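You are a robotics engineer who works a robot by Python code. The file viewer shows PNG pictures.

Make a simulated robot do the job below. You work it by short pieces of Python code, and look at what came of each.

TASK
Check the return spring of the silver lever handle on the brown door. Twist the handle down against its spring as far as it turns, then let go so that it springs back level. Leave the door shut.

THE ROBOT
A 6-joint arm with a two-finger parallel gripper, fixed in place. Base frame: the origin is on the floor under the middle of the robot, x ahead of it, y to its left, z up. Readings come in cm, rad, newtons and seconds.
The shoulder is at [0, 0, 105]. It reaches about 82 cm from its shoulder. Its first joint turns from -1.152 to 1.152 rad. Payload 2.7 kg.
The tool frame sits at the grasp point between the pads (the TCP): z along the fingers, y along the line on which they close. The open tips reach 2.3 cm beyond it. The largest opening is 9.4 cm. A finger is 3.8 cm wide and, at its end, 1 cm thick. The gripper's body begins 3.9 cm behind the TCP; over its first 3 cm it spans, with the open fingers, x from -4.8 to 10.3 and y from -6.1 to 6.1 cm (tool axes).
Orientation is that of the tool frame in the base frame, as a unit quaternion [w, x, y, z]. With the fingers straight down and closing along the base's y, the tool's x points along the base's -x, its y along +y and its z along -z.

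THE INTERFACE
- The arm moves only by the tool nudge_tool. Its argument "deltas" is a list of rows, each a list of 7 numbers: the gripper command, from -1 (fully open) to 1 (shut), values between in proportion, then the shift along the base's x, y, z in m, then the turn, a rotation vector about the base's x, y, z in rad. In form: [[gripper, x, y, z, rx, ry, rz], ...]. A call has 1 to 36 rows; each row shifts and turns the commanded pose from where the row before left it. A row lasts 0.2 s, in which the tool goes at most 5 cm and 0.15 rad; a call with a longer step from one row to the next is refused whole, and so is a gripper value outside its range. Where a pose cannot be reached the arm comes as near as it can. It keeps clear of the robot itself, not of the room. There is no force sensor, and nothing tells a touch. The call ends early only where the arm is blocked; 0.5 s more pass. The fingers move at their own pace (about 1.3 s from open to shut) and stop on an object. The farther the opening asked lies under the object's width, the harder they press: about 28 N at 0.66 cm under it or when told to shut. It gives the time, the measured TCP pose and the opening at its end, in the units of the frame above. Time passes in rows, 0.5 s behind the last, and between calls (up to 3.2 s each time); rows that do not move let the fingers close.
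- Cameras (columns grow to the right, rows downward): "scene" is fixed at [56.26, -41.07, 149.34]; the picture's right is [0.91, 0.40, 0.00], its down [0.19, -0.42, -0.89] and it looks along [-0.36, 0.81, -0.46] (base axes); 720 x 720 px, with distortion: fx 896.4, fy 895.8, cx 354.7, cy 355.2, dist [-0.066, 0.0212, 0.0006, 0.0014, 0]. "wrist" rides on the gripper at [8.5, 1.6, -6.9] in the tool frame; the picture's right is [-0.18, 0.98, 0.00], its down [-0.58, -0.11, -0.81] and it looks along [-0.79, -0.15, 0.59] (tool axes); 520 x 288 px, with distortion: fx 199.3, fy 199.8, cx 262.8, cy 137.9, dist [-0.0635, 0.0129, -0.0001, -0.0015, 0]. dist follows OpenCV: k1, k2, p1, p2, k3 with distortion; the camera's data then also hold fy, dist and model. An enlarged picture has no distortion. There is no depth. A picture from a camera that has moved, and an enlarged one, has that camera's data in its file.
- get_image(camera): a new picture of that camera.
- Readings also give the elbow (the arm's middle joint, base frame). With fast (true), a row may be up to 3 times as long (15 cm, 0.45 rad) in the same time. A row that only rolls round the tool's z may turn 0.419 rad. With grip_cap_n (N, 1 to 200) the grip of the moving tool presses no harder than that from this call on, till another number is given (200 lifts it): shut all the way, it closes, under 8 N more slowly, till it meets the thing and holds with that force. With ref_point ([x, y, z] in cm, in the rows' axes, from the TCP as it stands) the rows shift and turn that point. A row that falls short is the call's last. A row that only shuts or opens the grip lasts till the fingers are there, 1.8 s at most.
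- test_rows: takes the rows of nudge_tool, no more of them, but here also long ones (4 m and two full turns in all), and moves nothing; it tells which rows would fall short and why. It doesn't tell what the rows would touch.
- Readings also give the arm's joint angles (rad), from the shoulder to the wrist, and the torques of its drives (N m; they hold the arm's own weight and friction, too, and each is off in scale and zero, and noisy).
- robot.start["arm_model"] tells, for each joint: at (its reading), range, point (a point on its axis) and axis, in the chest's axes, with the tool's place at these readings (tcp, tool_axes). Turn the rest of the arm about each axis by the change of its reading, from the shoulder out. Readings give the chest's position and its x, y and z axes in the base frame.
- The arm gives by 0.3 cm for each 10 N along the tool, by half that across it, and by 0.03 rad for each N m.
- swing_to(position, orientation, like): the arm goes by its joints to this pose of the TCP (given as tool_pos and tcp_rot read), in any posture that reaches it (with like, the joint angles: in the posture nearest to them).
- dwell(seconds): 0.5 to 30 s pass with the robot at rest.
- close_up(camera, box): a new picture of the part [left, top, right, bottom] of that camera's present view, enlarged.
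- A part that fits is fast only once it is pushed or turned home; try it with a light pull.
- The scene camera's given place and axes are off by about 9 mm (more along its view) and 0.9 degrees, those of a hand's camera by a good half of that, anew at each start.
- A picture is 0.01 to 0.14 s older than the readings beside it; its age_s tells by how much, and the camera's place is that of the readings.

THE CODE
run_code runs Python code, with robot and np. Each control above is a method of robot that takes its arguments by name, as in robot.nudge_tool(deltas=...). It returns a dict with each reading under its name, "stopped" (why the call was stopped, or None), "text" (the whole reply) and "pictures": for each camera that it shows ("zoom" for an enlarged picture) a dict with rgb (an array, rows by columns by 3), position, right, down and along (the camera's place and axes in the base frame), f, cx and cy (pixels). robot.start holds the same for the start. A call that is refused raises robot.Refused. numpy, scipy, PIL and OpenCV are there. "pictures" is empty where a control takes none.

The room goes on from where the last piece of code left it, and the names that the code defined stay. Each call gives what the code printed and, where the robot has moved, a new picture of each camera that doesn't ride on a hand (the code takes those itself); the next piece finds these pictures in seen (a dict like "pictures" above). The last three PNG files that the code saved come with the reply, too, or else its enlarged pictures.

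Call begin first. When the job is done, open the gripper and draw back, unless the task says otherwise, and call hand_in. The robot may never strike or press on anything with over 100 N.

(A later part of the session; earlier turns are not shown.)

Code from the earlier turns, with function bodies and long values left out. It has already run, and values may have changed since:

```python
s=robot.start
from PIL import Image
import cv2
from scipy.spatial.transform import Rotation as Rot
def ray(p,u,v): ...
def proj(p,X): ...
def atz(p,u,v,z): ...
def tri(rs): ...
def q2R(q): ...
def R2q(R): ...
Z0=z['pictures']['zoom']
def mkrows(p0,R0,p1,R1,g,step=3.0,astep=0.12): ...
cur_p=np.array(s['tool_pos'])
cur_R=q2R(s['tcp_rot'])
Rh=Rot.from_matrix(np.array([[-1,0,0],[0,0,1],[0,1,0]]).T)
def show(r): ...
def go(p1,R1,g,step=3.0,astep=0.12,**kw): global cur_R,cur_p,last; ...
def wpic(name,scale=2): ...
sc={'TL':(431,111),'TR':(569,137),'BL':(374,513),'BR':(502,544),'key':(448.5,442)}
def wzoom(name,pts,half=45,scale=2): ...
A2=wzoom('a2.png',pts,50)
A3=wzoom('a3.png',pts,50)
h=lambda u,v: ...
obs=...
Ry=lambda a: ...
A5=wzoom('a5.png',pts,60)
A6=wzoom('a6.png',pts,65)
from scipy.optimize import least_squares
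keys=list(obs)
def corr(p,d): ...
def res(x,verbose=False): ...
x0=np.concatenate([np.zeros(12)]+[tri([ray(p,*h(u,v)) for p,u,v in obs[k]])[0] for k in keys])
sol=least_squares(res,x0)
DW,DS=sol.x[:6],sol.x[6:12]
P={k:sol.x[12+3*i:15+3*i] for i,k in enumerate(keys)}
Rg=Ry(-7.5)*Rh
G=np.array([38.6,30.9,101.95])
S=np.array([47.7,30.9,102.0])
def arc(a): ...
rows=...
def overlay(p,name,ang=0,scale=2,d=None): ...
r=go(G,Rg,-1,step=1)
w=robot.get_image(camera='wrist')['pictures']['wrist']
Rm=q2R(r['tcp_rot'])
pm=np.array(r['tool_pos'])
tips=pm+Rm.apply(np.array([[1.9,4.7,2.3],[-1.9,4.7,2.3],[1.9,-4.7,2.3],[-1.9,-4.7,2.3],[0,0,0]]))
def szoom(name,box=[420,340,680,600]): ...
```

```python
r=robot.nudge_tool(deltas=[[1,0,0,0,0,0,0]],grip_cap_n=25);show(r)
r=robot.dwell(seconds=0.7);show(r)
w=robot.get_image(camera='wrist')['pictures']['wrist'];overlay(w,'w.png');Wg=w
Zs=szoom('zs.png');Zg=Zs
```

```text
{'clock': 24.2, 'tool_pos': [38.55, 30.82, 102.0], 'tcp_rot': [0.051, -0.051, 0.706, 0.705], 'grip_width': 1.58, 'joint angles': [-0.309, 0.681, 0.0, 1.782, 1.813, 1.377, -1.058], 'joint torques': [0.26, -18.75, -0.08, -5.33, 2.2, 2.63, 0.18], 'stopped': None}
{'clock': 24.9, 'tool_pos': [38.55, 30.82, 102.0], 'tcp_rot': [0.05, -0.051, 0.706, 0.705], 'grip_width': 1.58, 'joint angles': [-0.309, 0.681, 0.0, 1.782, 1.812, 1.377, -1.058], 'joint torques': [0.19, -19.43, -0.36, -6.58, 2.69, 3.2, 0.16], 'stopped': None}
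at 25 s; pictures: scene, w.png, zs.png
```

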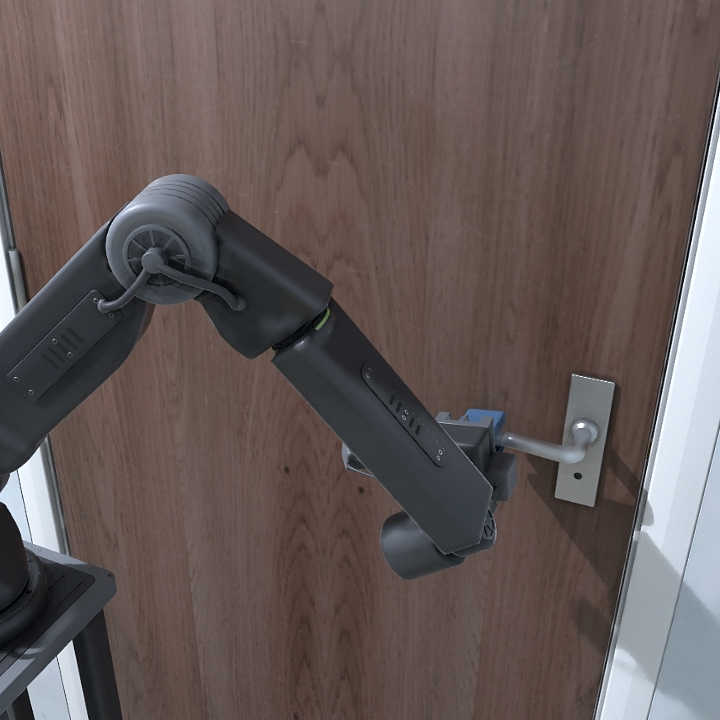

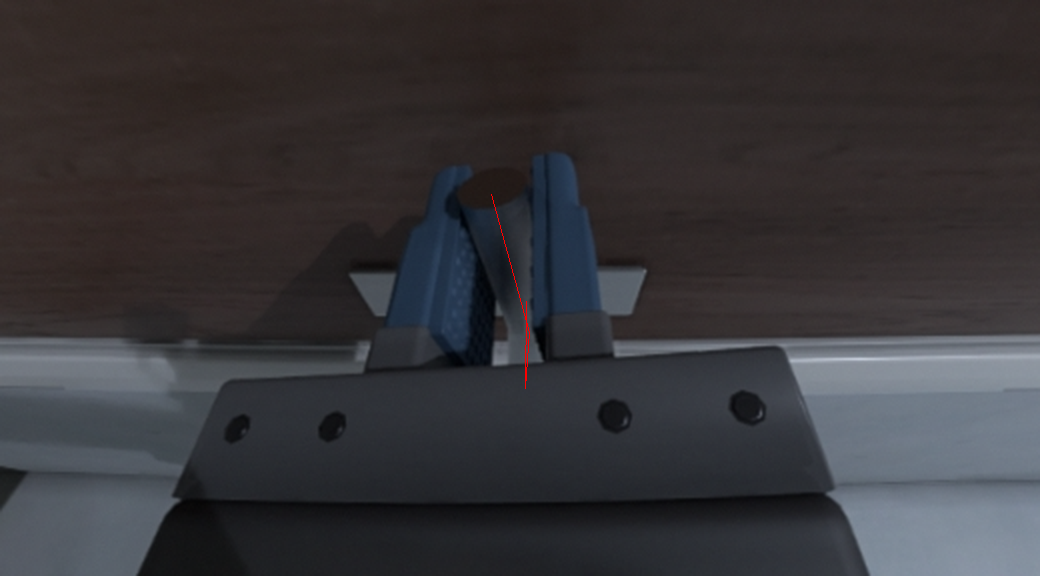

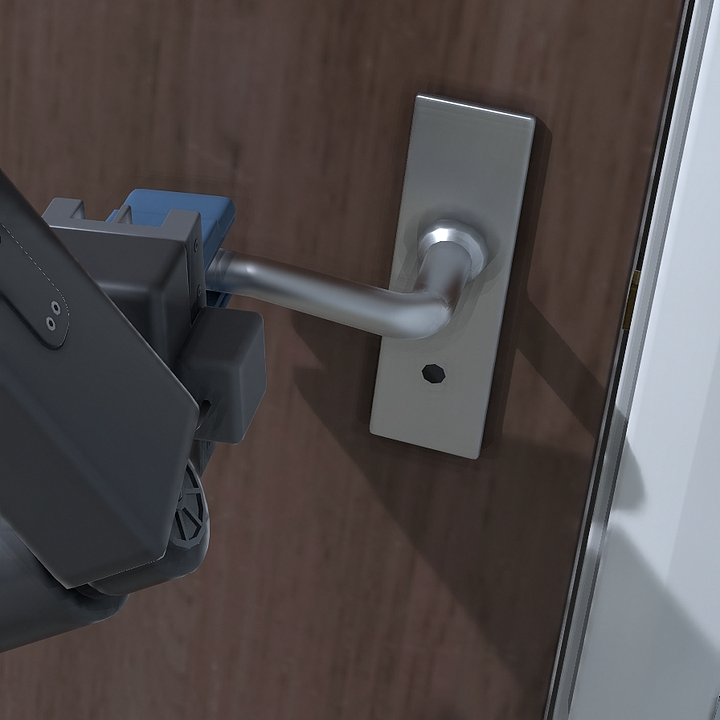

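```python
AM=s['arm_model']
def fk(q):
    T=np.eye(4);ax=[];pt=[];Ts=[]
    for i in range(7):
        a=np.array(AM['axis'][i],float);p=np.array(AM['point'][i],float)
        ax.append(T[:3,:3]@a);pt.append(T[:3,:3]@p+T[:3,3])
        if np.linalg.norm(a)>0:
            R=Rot.from_rotvec(a/np.linalg.norm(a)*(q[i]-AM['at'][i])).as_matrix()
            M=np.eye(4);M[:3,:3]=R;M[:3,3]=p-R@p;T=T@M
        Ts.append(T.copy())
    tcp=T[:3,:3]@np.array(AM['tcp'])+T[:3,3]
    return np.array(ax),np.array(pt),tcp,Ts
free=[([0.007,0.171,0,1.562,-0.003,1.407,-0.005],[0.42,-10.18,-0.18,-6.23,-0.81,0.05,0.01]),
([0.278,0.553,0,1.742,1.388,1.775,-0.747],[0.74,-11.92,-0.14,-3.78,1.06,1.14,-0.02]),
([0.037,0.52,0,2.086,1.546,1.588,-1.042],[0.24,-10.53,-0.11,-3.27,0.69,1.31,0.04]),
([-0.016,0.283,0,1.979,1.585,1.555,-0.695],[-0.03,-9.3,-0.19,-4.85,1.3,1.0,0.03]),
([-0.017,0.831,0,1.95,1.593,1.567,-1.215],[0.32,-12.61,-0.1,-1.96,0.61,1.3,-0.04]),
([-0.037,0.579,0,1.686,1.59,1.539,0.873],[0.15,-12.98,-0.12,-4.74,1.18,1.07,-0.07]),
([-0.031,0.815,0,1.323,1.588,1.541,2.222],[0.24,-17.2,-0.18,-5.17,1.51,0.7,-0.11]),
([-0.086,0.641,0,1.864,1.639,1.518,-1.073],[0.05,-13.22,-0.39,-3.54,1.12,1.11,0.04]),
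([-0.244,0.661,0,1.817,1.763,1.421,-1.056],[-0.01,-13.4,-0.15,-4.39,1.16,1.16,0.0]),
([-0.311,0.677,0,1.784,1.813,1.375,-1.047],[0.21,-13.6,-0.27,-4.47,1.14,1.12,0.05])]
coms=[(1,[4,0,16]),(3,[14,0,32]),(4,[35,-2,29.5]),(6,[40.2,-5.2,20])]
def gfeat(q):
    ax,pt,tcp,Ts=fk(q);F=np.zeros((7,len(coms)+7))
    for k,(j,c) in enumerate(coms):
        cw=Ts[j][:3,:3]@np.array(c,float)+Ts[j][:3,3]
        for i in range(j+1): F[i,k]=ax[i]@np.cross((cw-pt[i])/100,[0,0,9.81])
    F[:,len(coms):]=np.eye(7);return F
Af=np.vstack([gfeat(q) for q,t in free]);bf=np.concatenate([t for q,t in free])
gm=np.linalg.lstsq(Af,bf,rcond=None)[0];print(gm,(Af@gm-bf).reshape(-1,7).std(0))
def force(r):
    q=r['joint angles'];ax,pt,tcp,_=fk(q);dt=np.array(r['joint torques'])-gfeat(q)@gm
    J=np.array([np.cross(ax[i],(tcp-pt[i])/100) for i in range(7)])
    wt=np.array([2,2,0,2,4,4,0])
    return np.linalg.lstsq(J*wt[:,None],dt*wt,rcond=None)[0],dt
print(force(r))
log=[]
def turn(a0,a1,step=2.5):
    global cur_p,cur_R
    n=int(np.ceil(abs(a1-a0)/step));rows=[];p,R=cur_p,cur_R
    for a in np.linspace(a0,a1,n+1)[1:]:
        p1,R1=arc(a);rows+=mkrows(p,R,p1,R1,1);p,R=p1,R1
    r=robot.nudge_tool(deltas=rows);cur_p,cur_R=p,R
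    pm=np.array(r['tool_pos']);Rm=q2R(r['tcp_rot'])
    v=pm-S;v0=G-S
    am=np.degrees(np.arctan2(-v[2],-v[0])-np.arctan2(-v0[2],-v0[0]))
    F,dt=force(r);Fl=Ry(a1).apply(F)
    print(f"cmd {a1} pos-ang {am:.1f} roll {-np.degrees((Rm*Rg.inv()).as_rotvec()[1]):.1f} err {pm-cur_p} w {r['grip_width']} F(in,door,up) {Fl.round(1)} dt {dt.round(2)} stop {r['stopped']}")
    log.append((a1,r));return r
r=turn(0,5);r=turn(5,12);r=turn(12,20)
w=robot.get_image(camera='wrist')['pictures']['wrist'];overlay(w,'w.png',20)
Zs=szoom('zs.png')
```

```text
[ 6.993 -1.359  0.489  1.929  0.233  0.413 -0.183 -0.045  0.027 -0.103
 -0.01 ] [0.217 0.404 0.083 0.262 0.092 0.102 0.05 ]
(array([-1.071, -0.583, 12.692]), array([-0.043, -5.557, -0.177, -2.329,  1.526,  1.999,  0.167]))
cmd 5 pos-ang 4.2 roll 4.8 err [ 0.031 -0.15   0.123] w 1.58 F(in,door,up) [ 0.4  0.1 -1.9] dt [ 0.18  1.06 -0.21 -0.04 -0.19 -0.21 -0.13] stop None
cmd 12 pos-ang 12.4 roll 12.3 err [ 0.071 -0.1   -0.049] w 1.58 F(in,door,up) [-2.2 -0.  -1.9] dt [-0.47  1.49  0.02  0.54 -0.56  0.    0.06] stop None
cmd 20 pos-ang 19.4 roll 20.2 err [ 0.004 -0.13   0.109] w 1.58 F(in,door,up) [-3.1 -0.2 -0.9] dt [-0.79  0.74 -0.17  0.89 -0.79 -0.18 -0.11] stop None
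at 28 s; pictures: scene, w.png, zs.png
```

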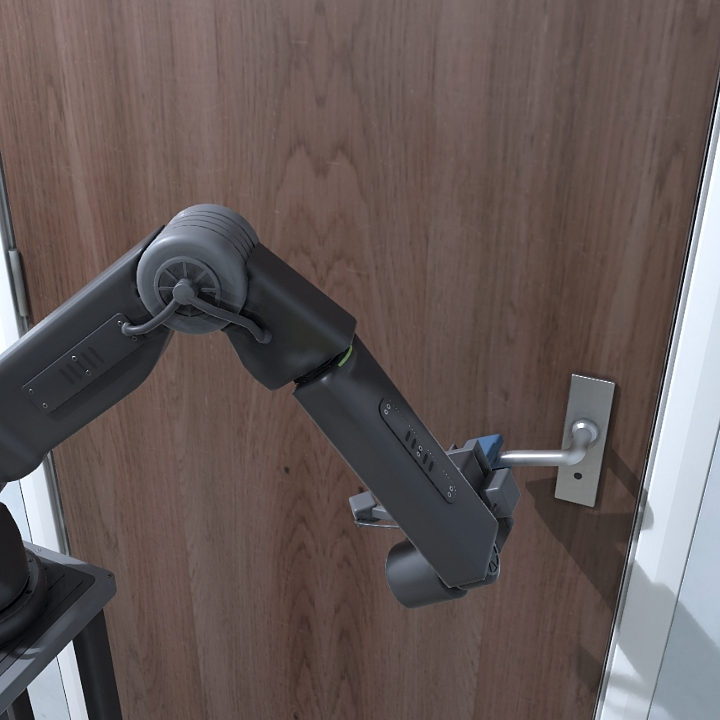

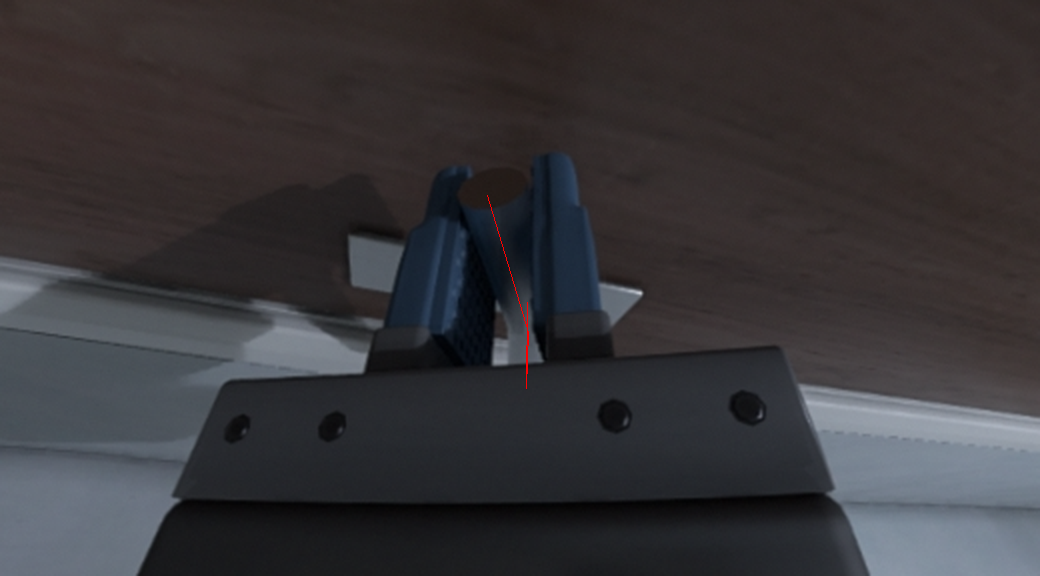

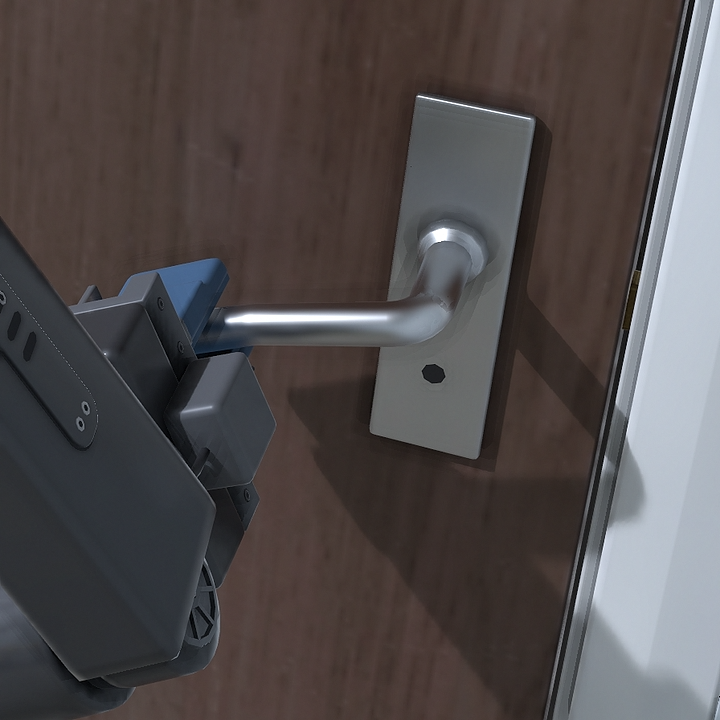

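```python
a=20
while a<50:
    r=turn(a,a+3,1.5);a+=3
    F,dt=force(r)
    if np.linalg.norm(F)>12 or r['stopped']: break
w=robot.get_image(camera='wrist')['pictures']['wrist'];overlay(w,'w.png',a)
Zs=szoom('zs.png')
```

```text
cmd 23 pos-ang 22.1 roll 23.1 err [-0.043 -0.19   0.132] w 1.58 F(in,door,up) [-2.5  0.4 -2.3] dt [-0.62  1.54 -0.06  0.75 -0.63 -0.32 -0.1 ] stop None
cmd 26 pos-ang 26.3 roll 26.2 err [ 0.017 -0.06  -0.046] w 1.58 F(in,door,up) [-1.8 -0.9 -0.3] dt [-0.15  0.17  0.07  0.92 -0.41 -0.24 -0.07] stop None
cmd 29 pos-ang 28.6 roll 29.1 err [-0.015 -0.11   0.055] w 1.58 F(in,door,up) [-1.6  1.1 -3.8] dt [-0.3   1.83 -0.15  0.49 -0.39 -0.64  0.03] stop None
cmd 32 pos-ang 32.3 roll 31.9 err [ 0.021 -0.1   -0.045] w 1.58 F(in,door,up) [-1.   1.4 -3.6] dt [-0.24  1.65 -0.09  0.12 -0.27 -0.59 -0.13] stop None
cmd 35 pos-ang 35.0 roll 35.0 err [-0.034 -0.16  -0.019] w 1.58 F(in,door,up) [-2.3  1.3 -4.2] dt [-0.35  2.27 -0.22  0.51 -0.43 -0.71 -0.12] stop None
cmd 38 pos-ang 37.3 roll 37.8 err [-0.07  -0.22   0.082] w 1.58 F(in,door,up) [ 0.4  2.2 -4.7] dt [ 0.07  1.19 -0.12 -0.55  0.03 -0.86 -0.16] stop None
cmd 41 pos-ang 39.5 roll 40.8 err [-0.115 -0.03   0.208] w 1.58 F(in,door,up) [ 0.8 -0.9 -3. ] dt [ 1.14  0.56 -0.05 -0.13  0.12 -0.55 -0.2 ] stop None
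cmd 44 pos-ang 39.7 roll 42.2 err [-0.409  0.     0.557] w 1.65 F(in,door,up) [  0.3   2.9 -22.3] dt [ 3.45  4.68  0.04 -0.98 -0.03 -4.57 -1.21] stop None
at 35 s; pictures: scene, w.png, zs.png
```

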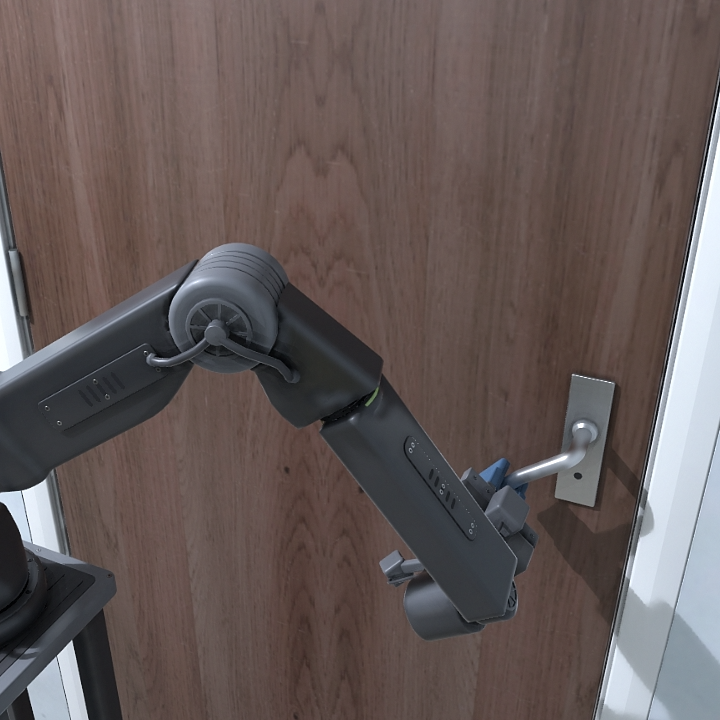

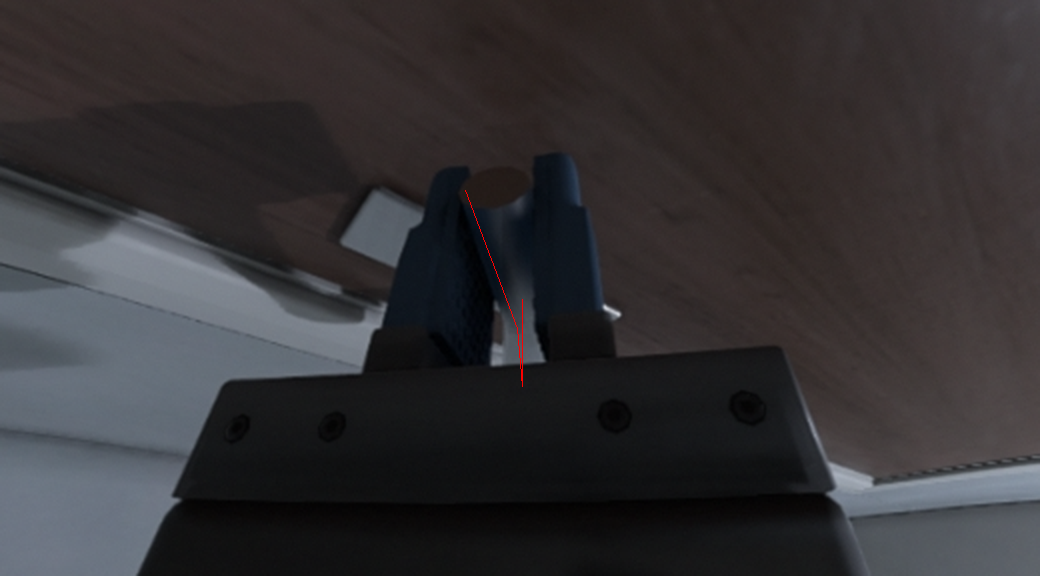

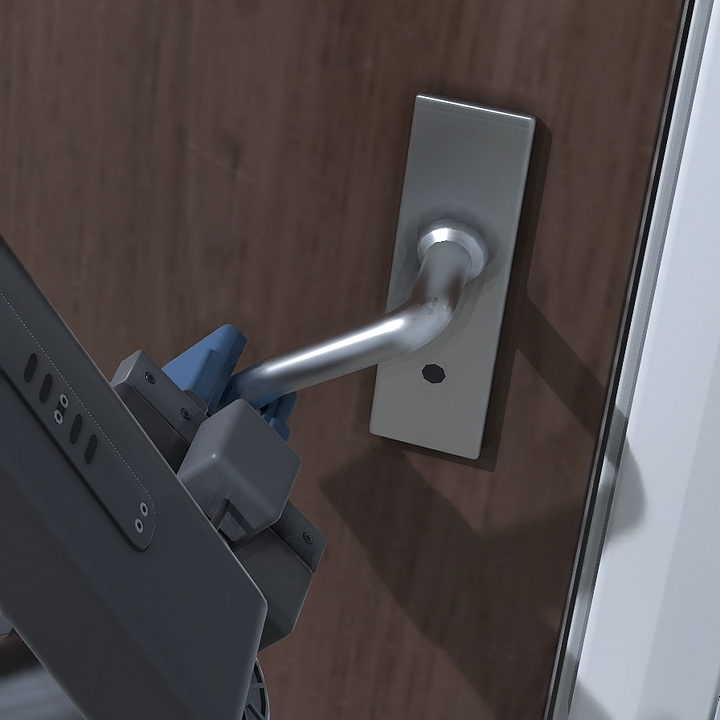

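```python
Zstop=Zs
r=turn(44,40.5,1.5)
g=1-2*2.6/9.4
dn=-cur_R.apply([0,1,0]);out=cur_R.apply([1,0,0]);print(dn,out)
r=robot.nudge_tool(deltas=[[g,0,0,0,0,0,0]]);show(r)
r=go(cur_p+dn*0.42,cur_R,g,step=0.25);print(force(r))
print(robot.test_rows(deltas=mkrows(cur_p,cur_R,cur_p+out*7,cur_R,g))['text'])
print('table corner',atz(seen['scene'],113,575,88))
w=robot.get_image(camera='wrist')['pictures']['wrist'];overlay(w,'w.png',40)
Zs=szoom('zs.png')
```

```text
cmd 40.5 pos-ang 39.3 roll 40.6 err [-0.073 -0.01   0.178] w 1.62 F(in,door,up) [ 0.4 -0.4 -1.6] dt [ 0.54  0.07  0.07  0.01  0.02 -0.42 -0.11] stop None
[ 0.743  0.    -0.669] [-0.669  0.    -0.743]
{'clock': 36.4, 'tool_pos': [40.82, 30.79, 96.23], 'tcp_rot': [0.287, -0.287, 0.645, 0.647], 'grip_width': 2.64, 'joint angles': [-0.293, 0.869, 0.0, 1.663, 1.813, 1.408, -1.82], 'joint torques': [0.52, -14.08, -0.15, -3.54, 0.88, 0.6, -0.15], 'stopped': None}
{'clock': 37.1, 'tool_pos': [41.04, 30.89, 95.92], 'tcp_rot': [0.287, -0.287, 0.645, 0.647], 'grip_width': 2.65, 'joint angles': [-0.291, 0.885, 0.0, 1.649, 1.812, 1.41, -1.819], 'joint torques': [0.92, -13.75, -0.16, -4.13, 1.09, 0.44, -0.1], 'stopped': None}
err [-0.085 -0.01   0.149] [0.003 0.002 0.001]
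(array([ 3.259,  0.777, -3.869]), array([ 0.687,  1.646,  0.023, -0.302,  0.025, -0.826, -0.088]))
every row is in reach
table corner [ 5.916 12.342 88.   ]
at 37 s; pictures: scene, w.png, zs.png
```

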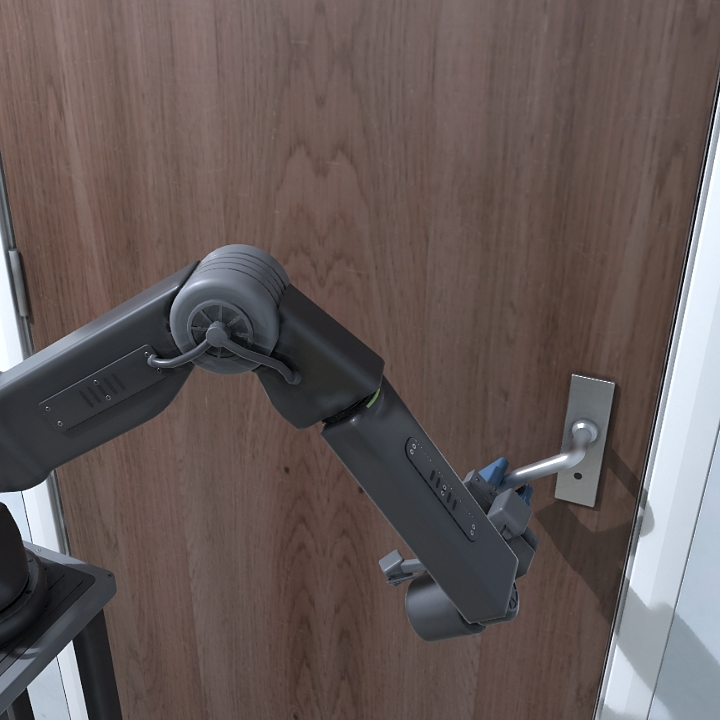

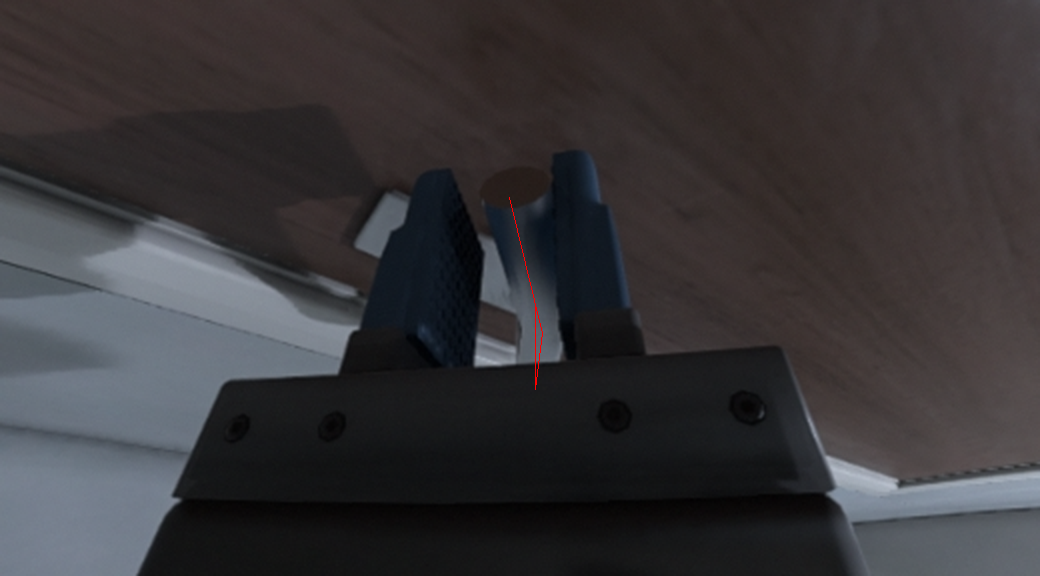

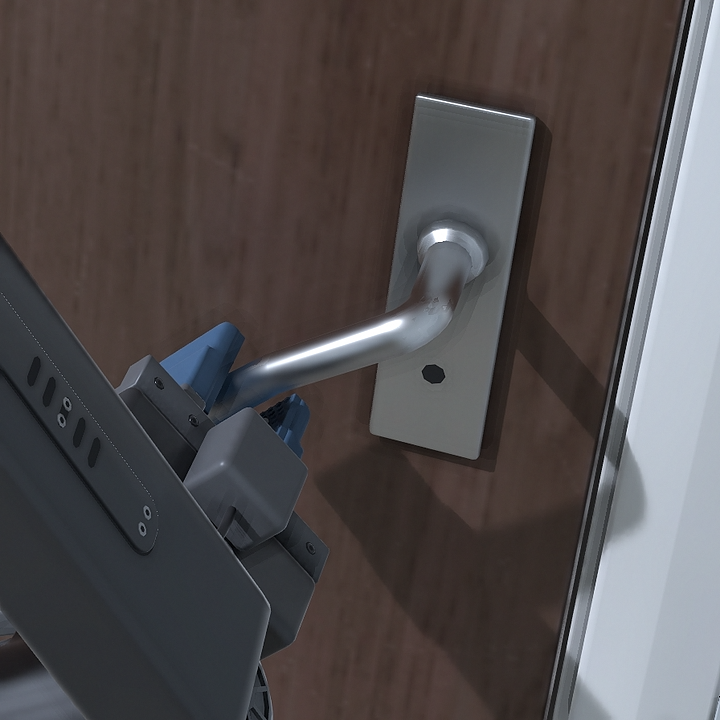

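```python
r=go(cur_p+dn*0.1,cur_R,g,step=0.25);print(force(r))
r=go(cur_p+out*7,cur_R,g,step=1.0);print(force(r))
r=robot.dwell(seconds=1.0)
w=robot.get_image(camera='wrist')['pictures']['wrist'];overlay(w,'w.png',0)
Zs=szoom('zs.png')
```

```text
{'clock': 37.5, 'tool_pos': [41.14, 30.79, 95.78], 'tcp_rot': [0.286, -0.288, 0.645, 0.647], 'grip_width': 2.66, 'joint angles': [-0.291, 0.887, 0.0, 1.646, 1.812, 1.408, -1.819], 'joint torques': [1.63, -14.26, -0.17, -4.33, 1.19, 0.48, -0.05], 'stopped': None}
err [-0.059 -0.11   0.076] [0.001 0.002 0.004]
(array([ 3.84 , -0.528, -3.009]), array([ 1.397,  1.16 ,  0.013, -0.495,  0.123, -0.785, -0.038]))
{'clock': 39.5, 'tool_pos': [36.42, 30.68, 90.44], 'tcp_rot': [0.289, -0.288, 0.645, 0.646], 'grip_width': 2.6, 'joint angles': [-0.319, 0.976, 0.0, 1.765, 1.866, 1.45, -2.025], 'joint torques': [0.0, -14.64, -0.27, -2.3, 0.74, 1.42, 0.01], 'stopped': None}
err [-0.095 -0.22  -0.062] [ 0.002 -0.003 -0.001]
(array([-0.513,  0.213, -0.399]), array([-0.233,  0.278, -0.087,  0.338, -0.011, -0.003,  0.022]))
at 41 s; pictures: scene, w.png, zs.png
```

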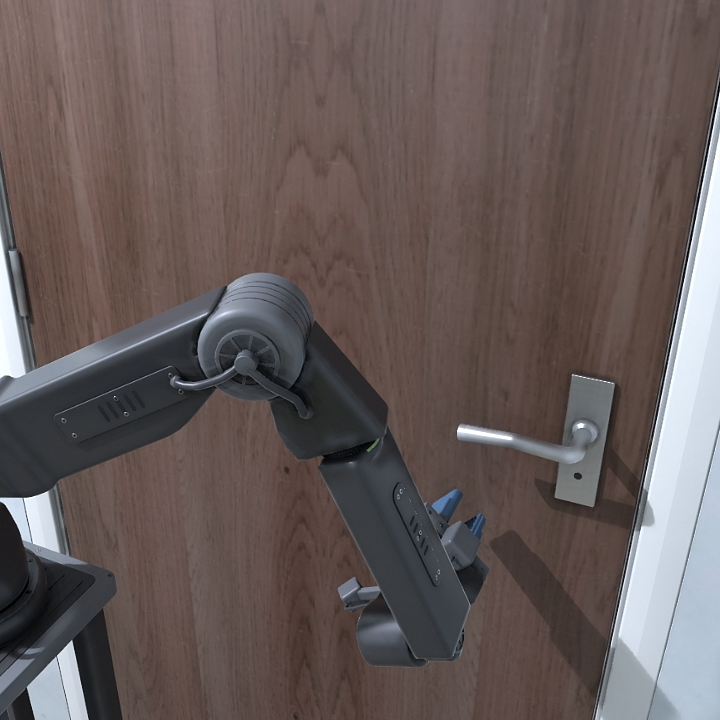

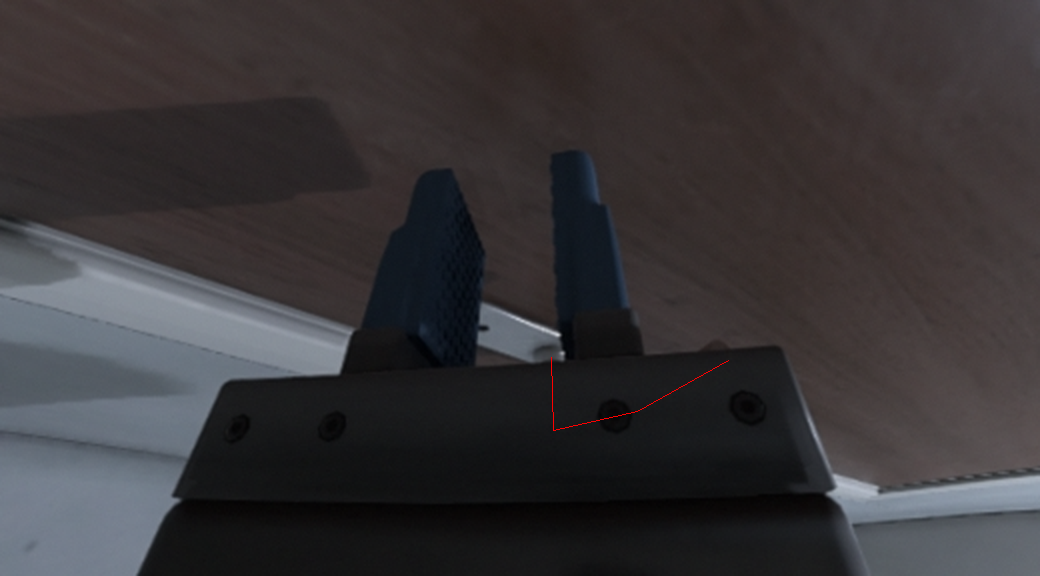

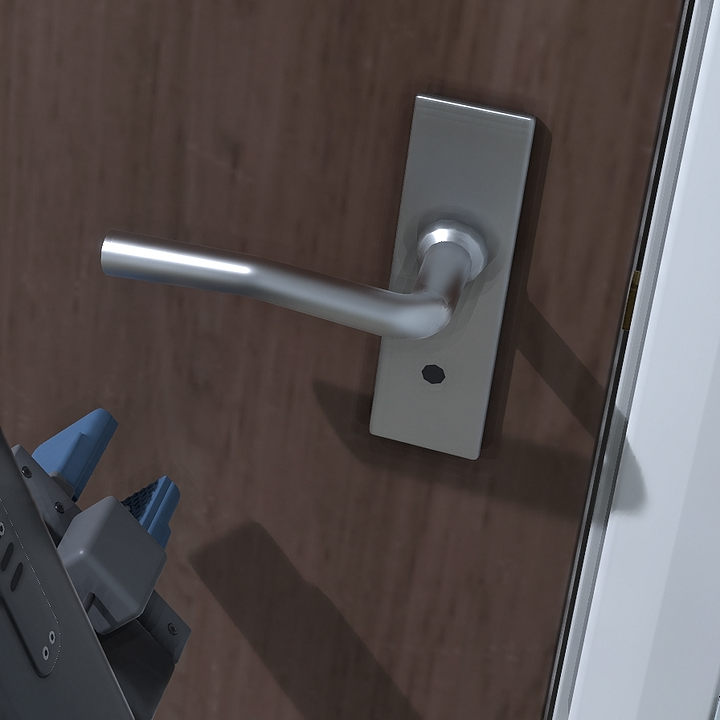

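```python
r=go(cur_p+[0,-10,0],cur_R,g,step=2.5)
r=go([36,8,100],Rh,-1)
r=robot.dwell(seconds=1.0);show(r)
Z1=szoom('z1.png',[440,340,660,560])
a0=cv2.cvtColor(Z0['rgb'],cv2.COLOR_RGB2GRAY).astype(np.float32);a1=cv2.cvtColor(Z1['rgb'],cv2.COLOR_RGB2GRAY).astype(np.float32)
def shift(a0,a1,b):
    l,t,rr,bb=b;M=np.eye(2,3,dtype=np.float32)
    c,M=cv2.findTransformECC(a0[t:bb,l:rr],a1[t:bb,l:rr],M,cv2.MOTION_TRANSLATION);return round(c,3),M[:,2]
for n,b in dict(tip=(40,255,140,350),platetop=(410,95,590,170),key=(420,415,480,470),strike=(650,300,715,410)).items(): print(n,shift(a0,a1,b))
print('cm per px',90/Z1['f'])
Image.fromarray(np.clip(np.abs(a1-a0)*4,0,255).astype(np.uint8)).save('diff.png')
```

```text
{'clock': 41.7, 'tool_pos': [36.45, 20.76, 90.58], 'tcp_rot': [0.287, -0.288, 0.645, 0.647], 'grip_width': 2.6, 'joint angles': [-0.086, 0.951, 0.0, 1.845, 1.651, 1.545, -2.065], 'joint torques': [0.48, -13.34, -0.16, -2.17, 0.48, 1.57, 0.03], 'stopped': None}
err [-0.065 -0.14   0.078] [0.002 0.    0.002]
{'clock': 43.6, 'tool_pos': [36.1, 7.8, 100.1], 'tcp_rot': [0.003, -0.001, 0.708, 0.706], 'grip_width': 9.36, 'joint angles': [0.229, 0.668, 0.0, 1.92, 1.375, 1.686, -1.035], 'joint torques': [-0.29, -12.08, -0.3, -2.67, 0.86, 1.43, -0.03], 'stopped': None}
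err [ 0.1 -0.2  0.1] [-0.003 -0.006 -0.003]
{'clock': 44.6, 'tool_pos': [36.05, 7.84, 100.08], 'tcp_rot': [0.004, -0.003, 0.708, 0.706], 'grip_width': 9.36, 'joint angles': [0.229, 0.67, 0.0, 1.922, 1.377, 1.688, -1.04], 'joint torques': [0.44, -12.32, -0.16, -3.05, 0.76, 1.3, 0.01], 'stopped': None}
tip (0.993, array([-0.359,  0.33 ], dtype=float32))
platetop (0.999, array([-0.153,  0.525], dtype=float32))
key (0.99, array([-0.233,  0.631], dtype=float32))
strike (0.997, array([-0.088,  0.335], dtype=float32))
cm per px 0.031041975649294656
at 45 s; pictures: scene, z1.png, diff.png
```

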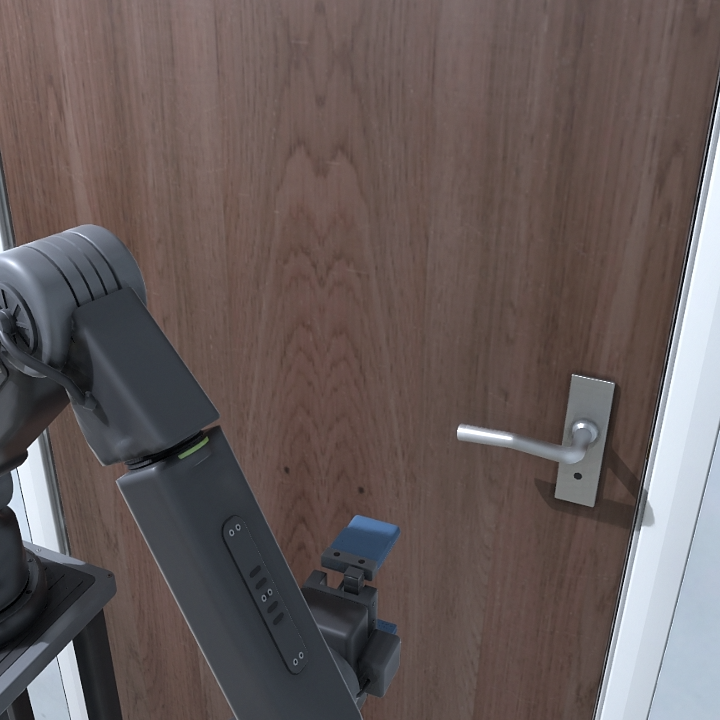

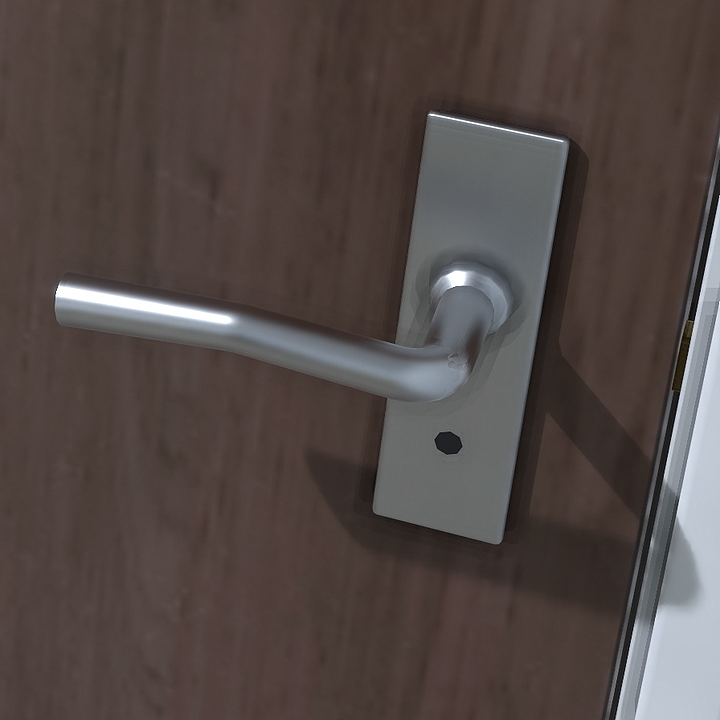

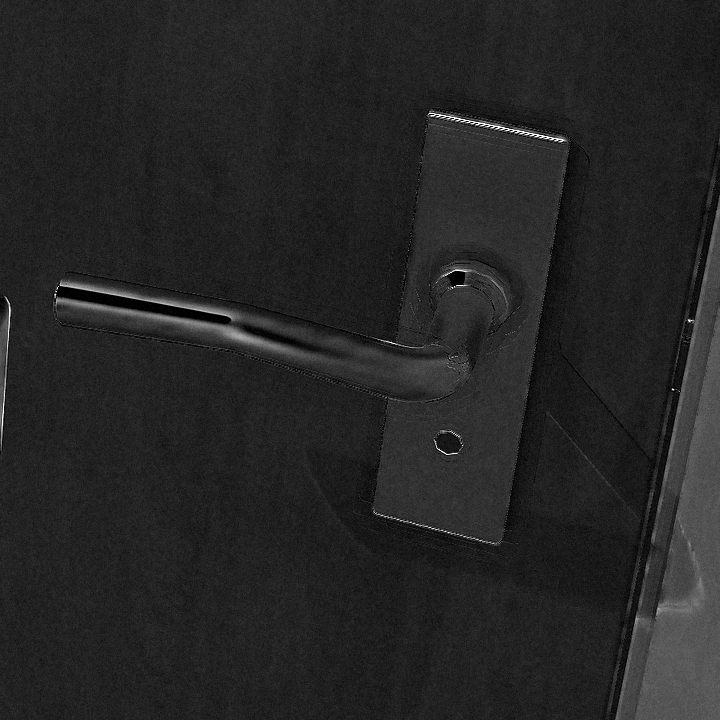

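Request:
hand_in()

```text
Handed in.
```

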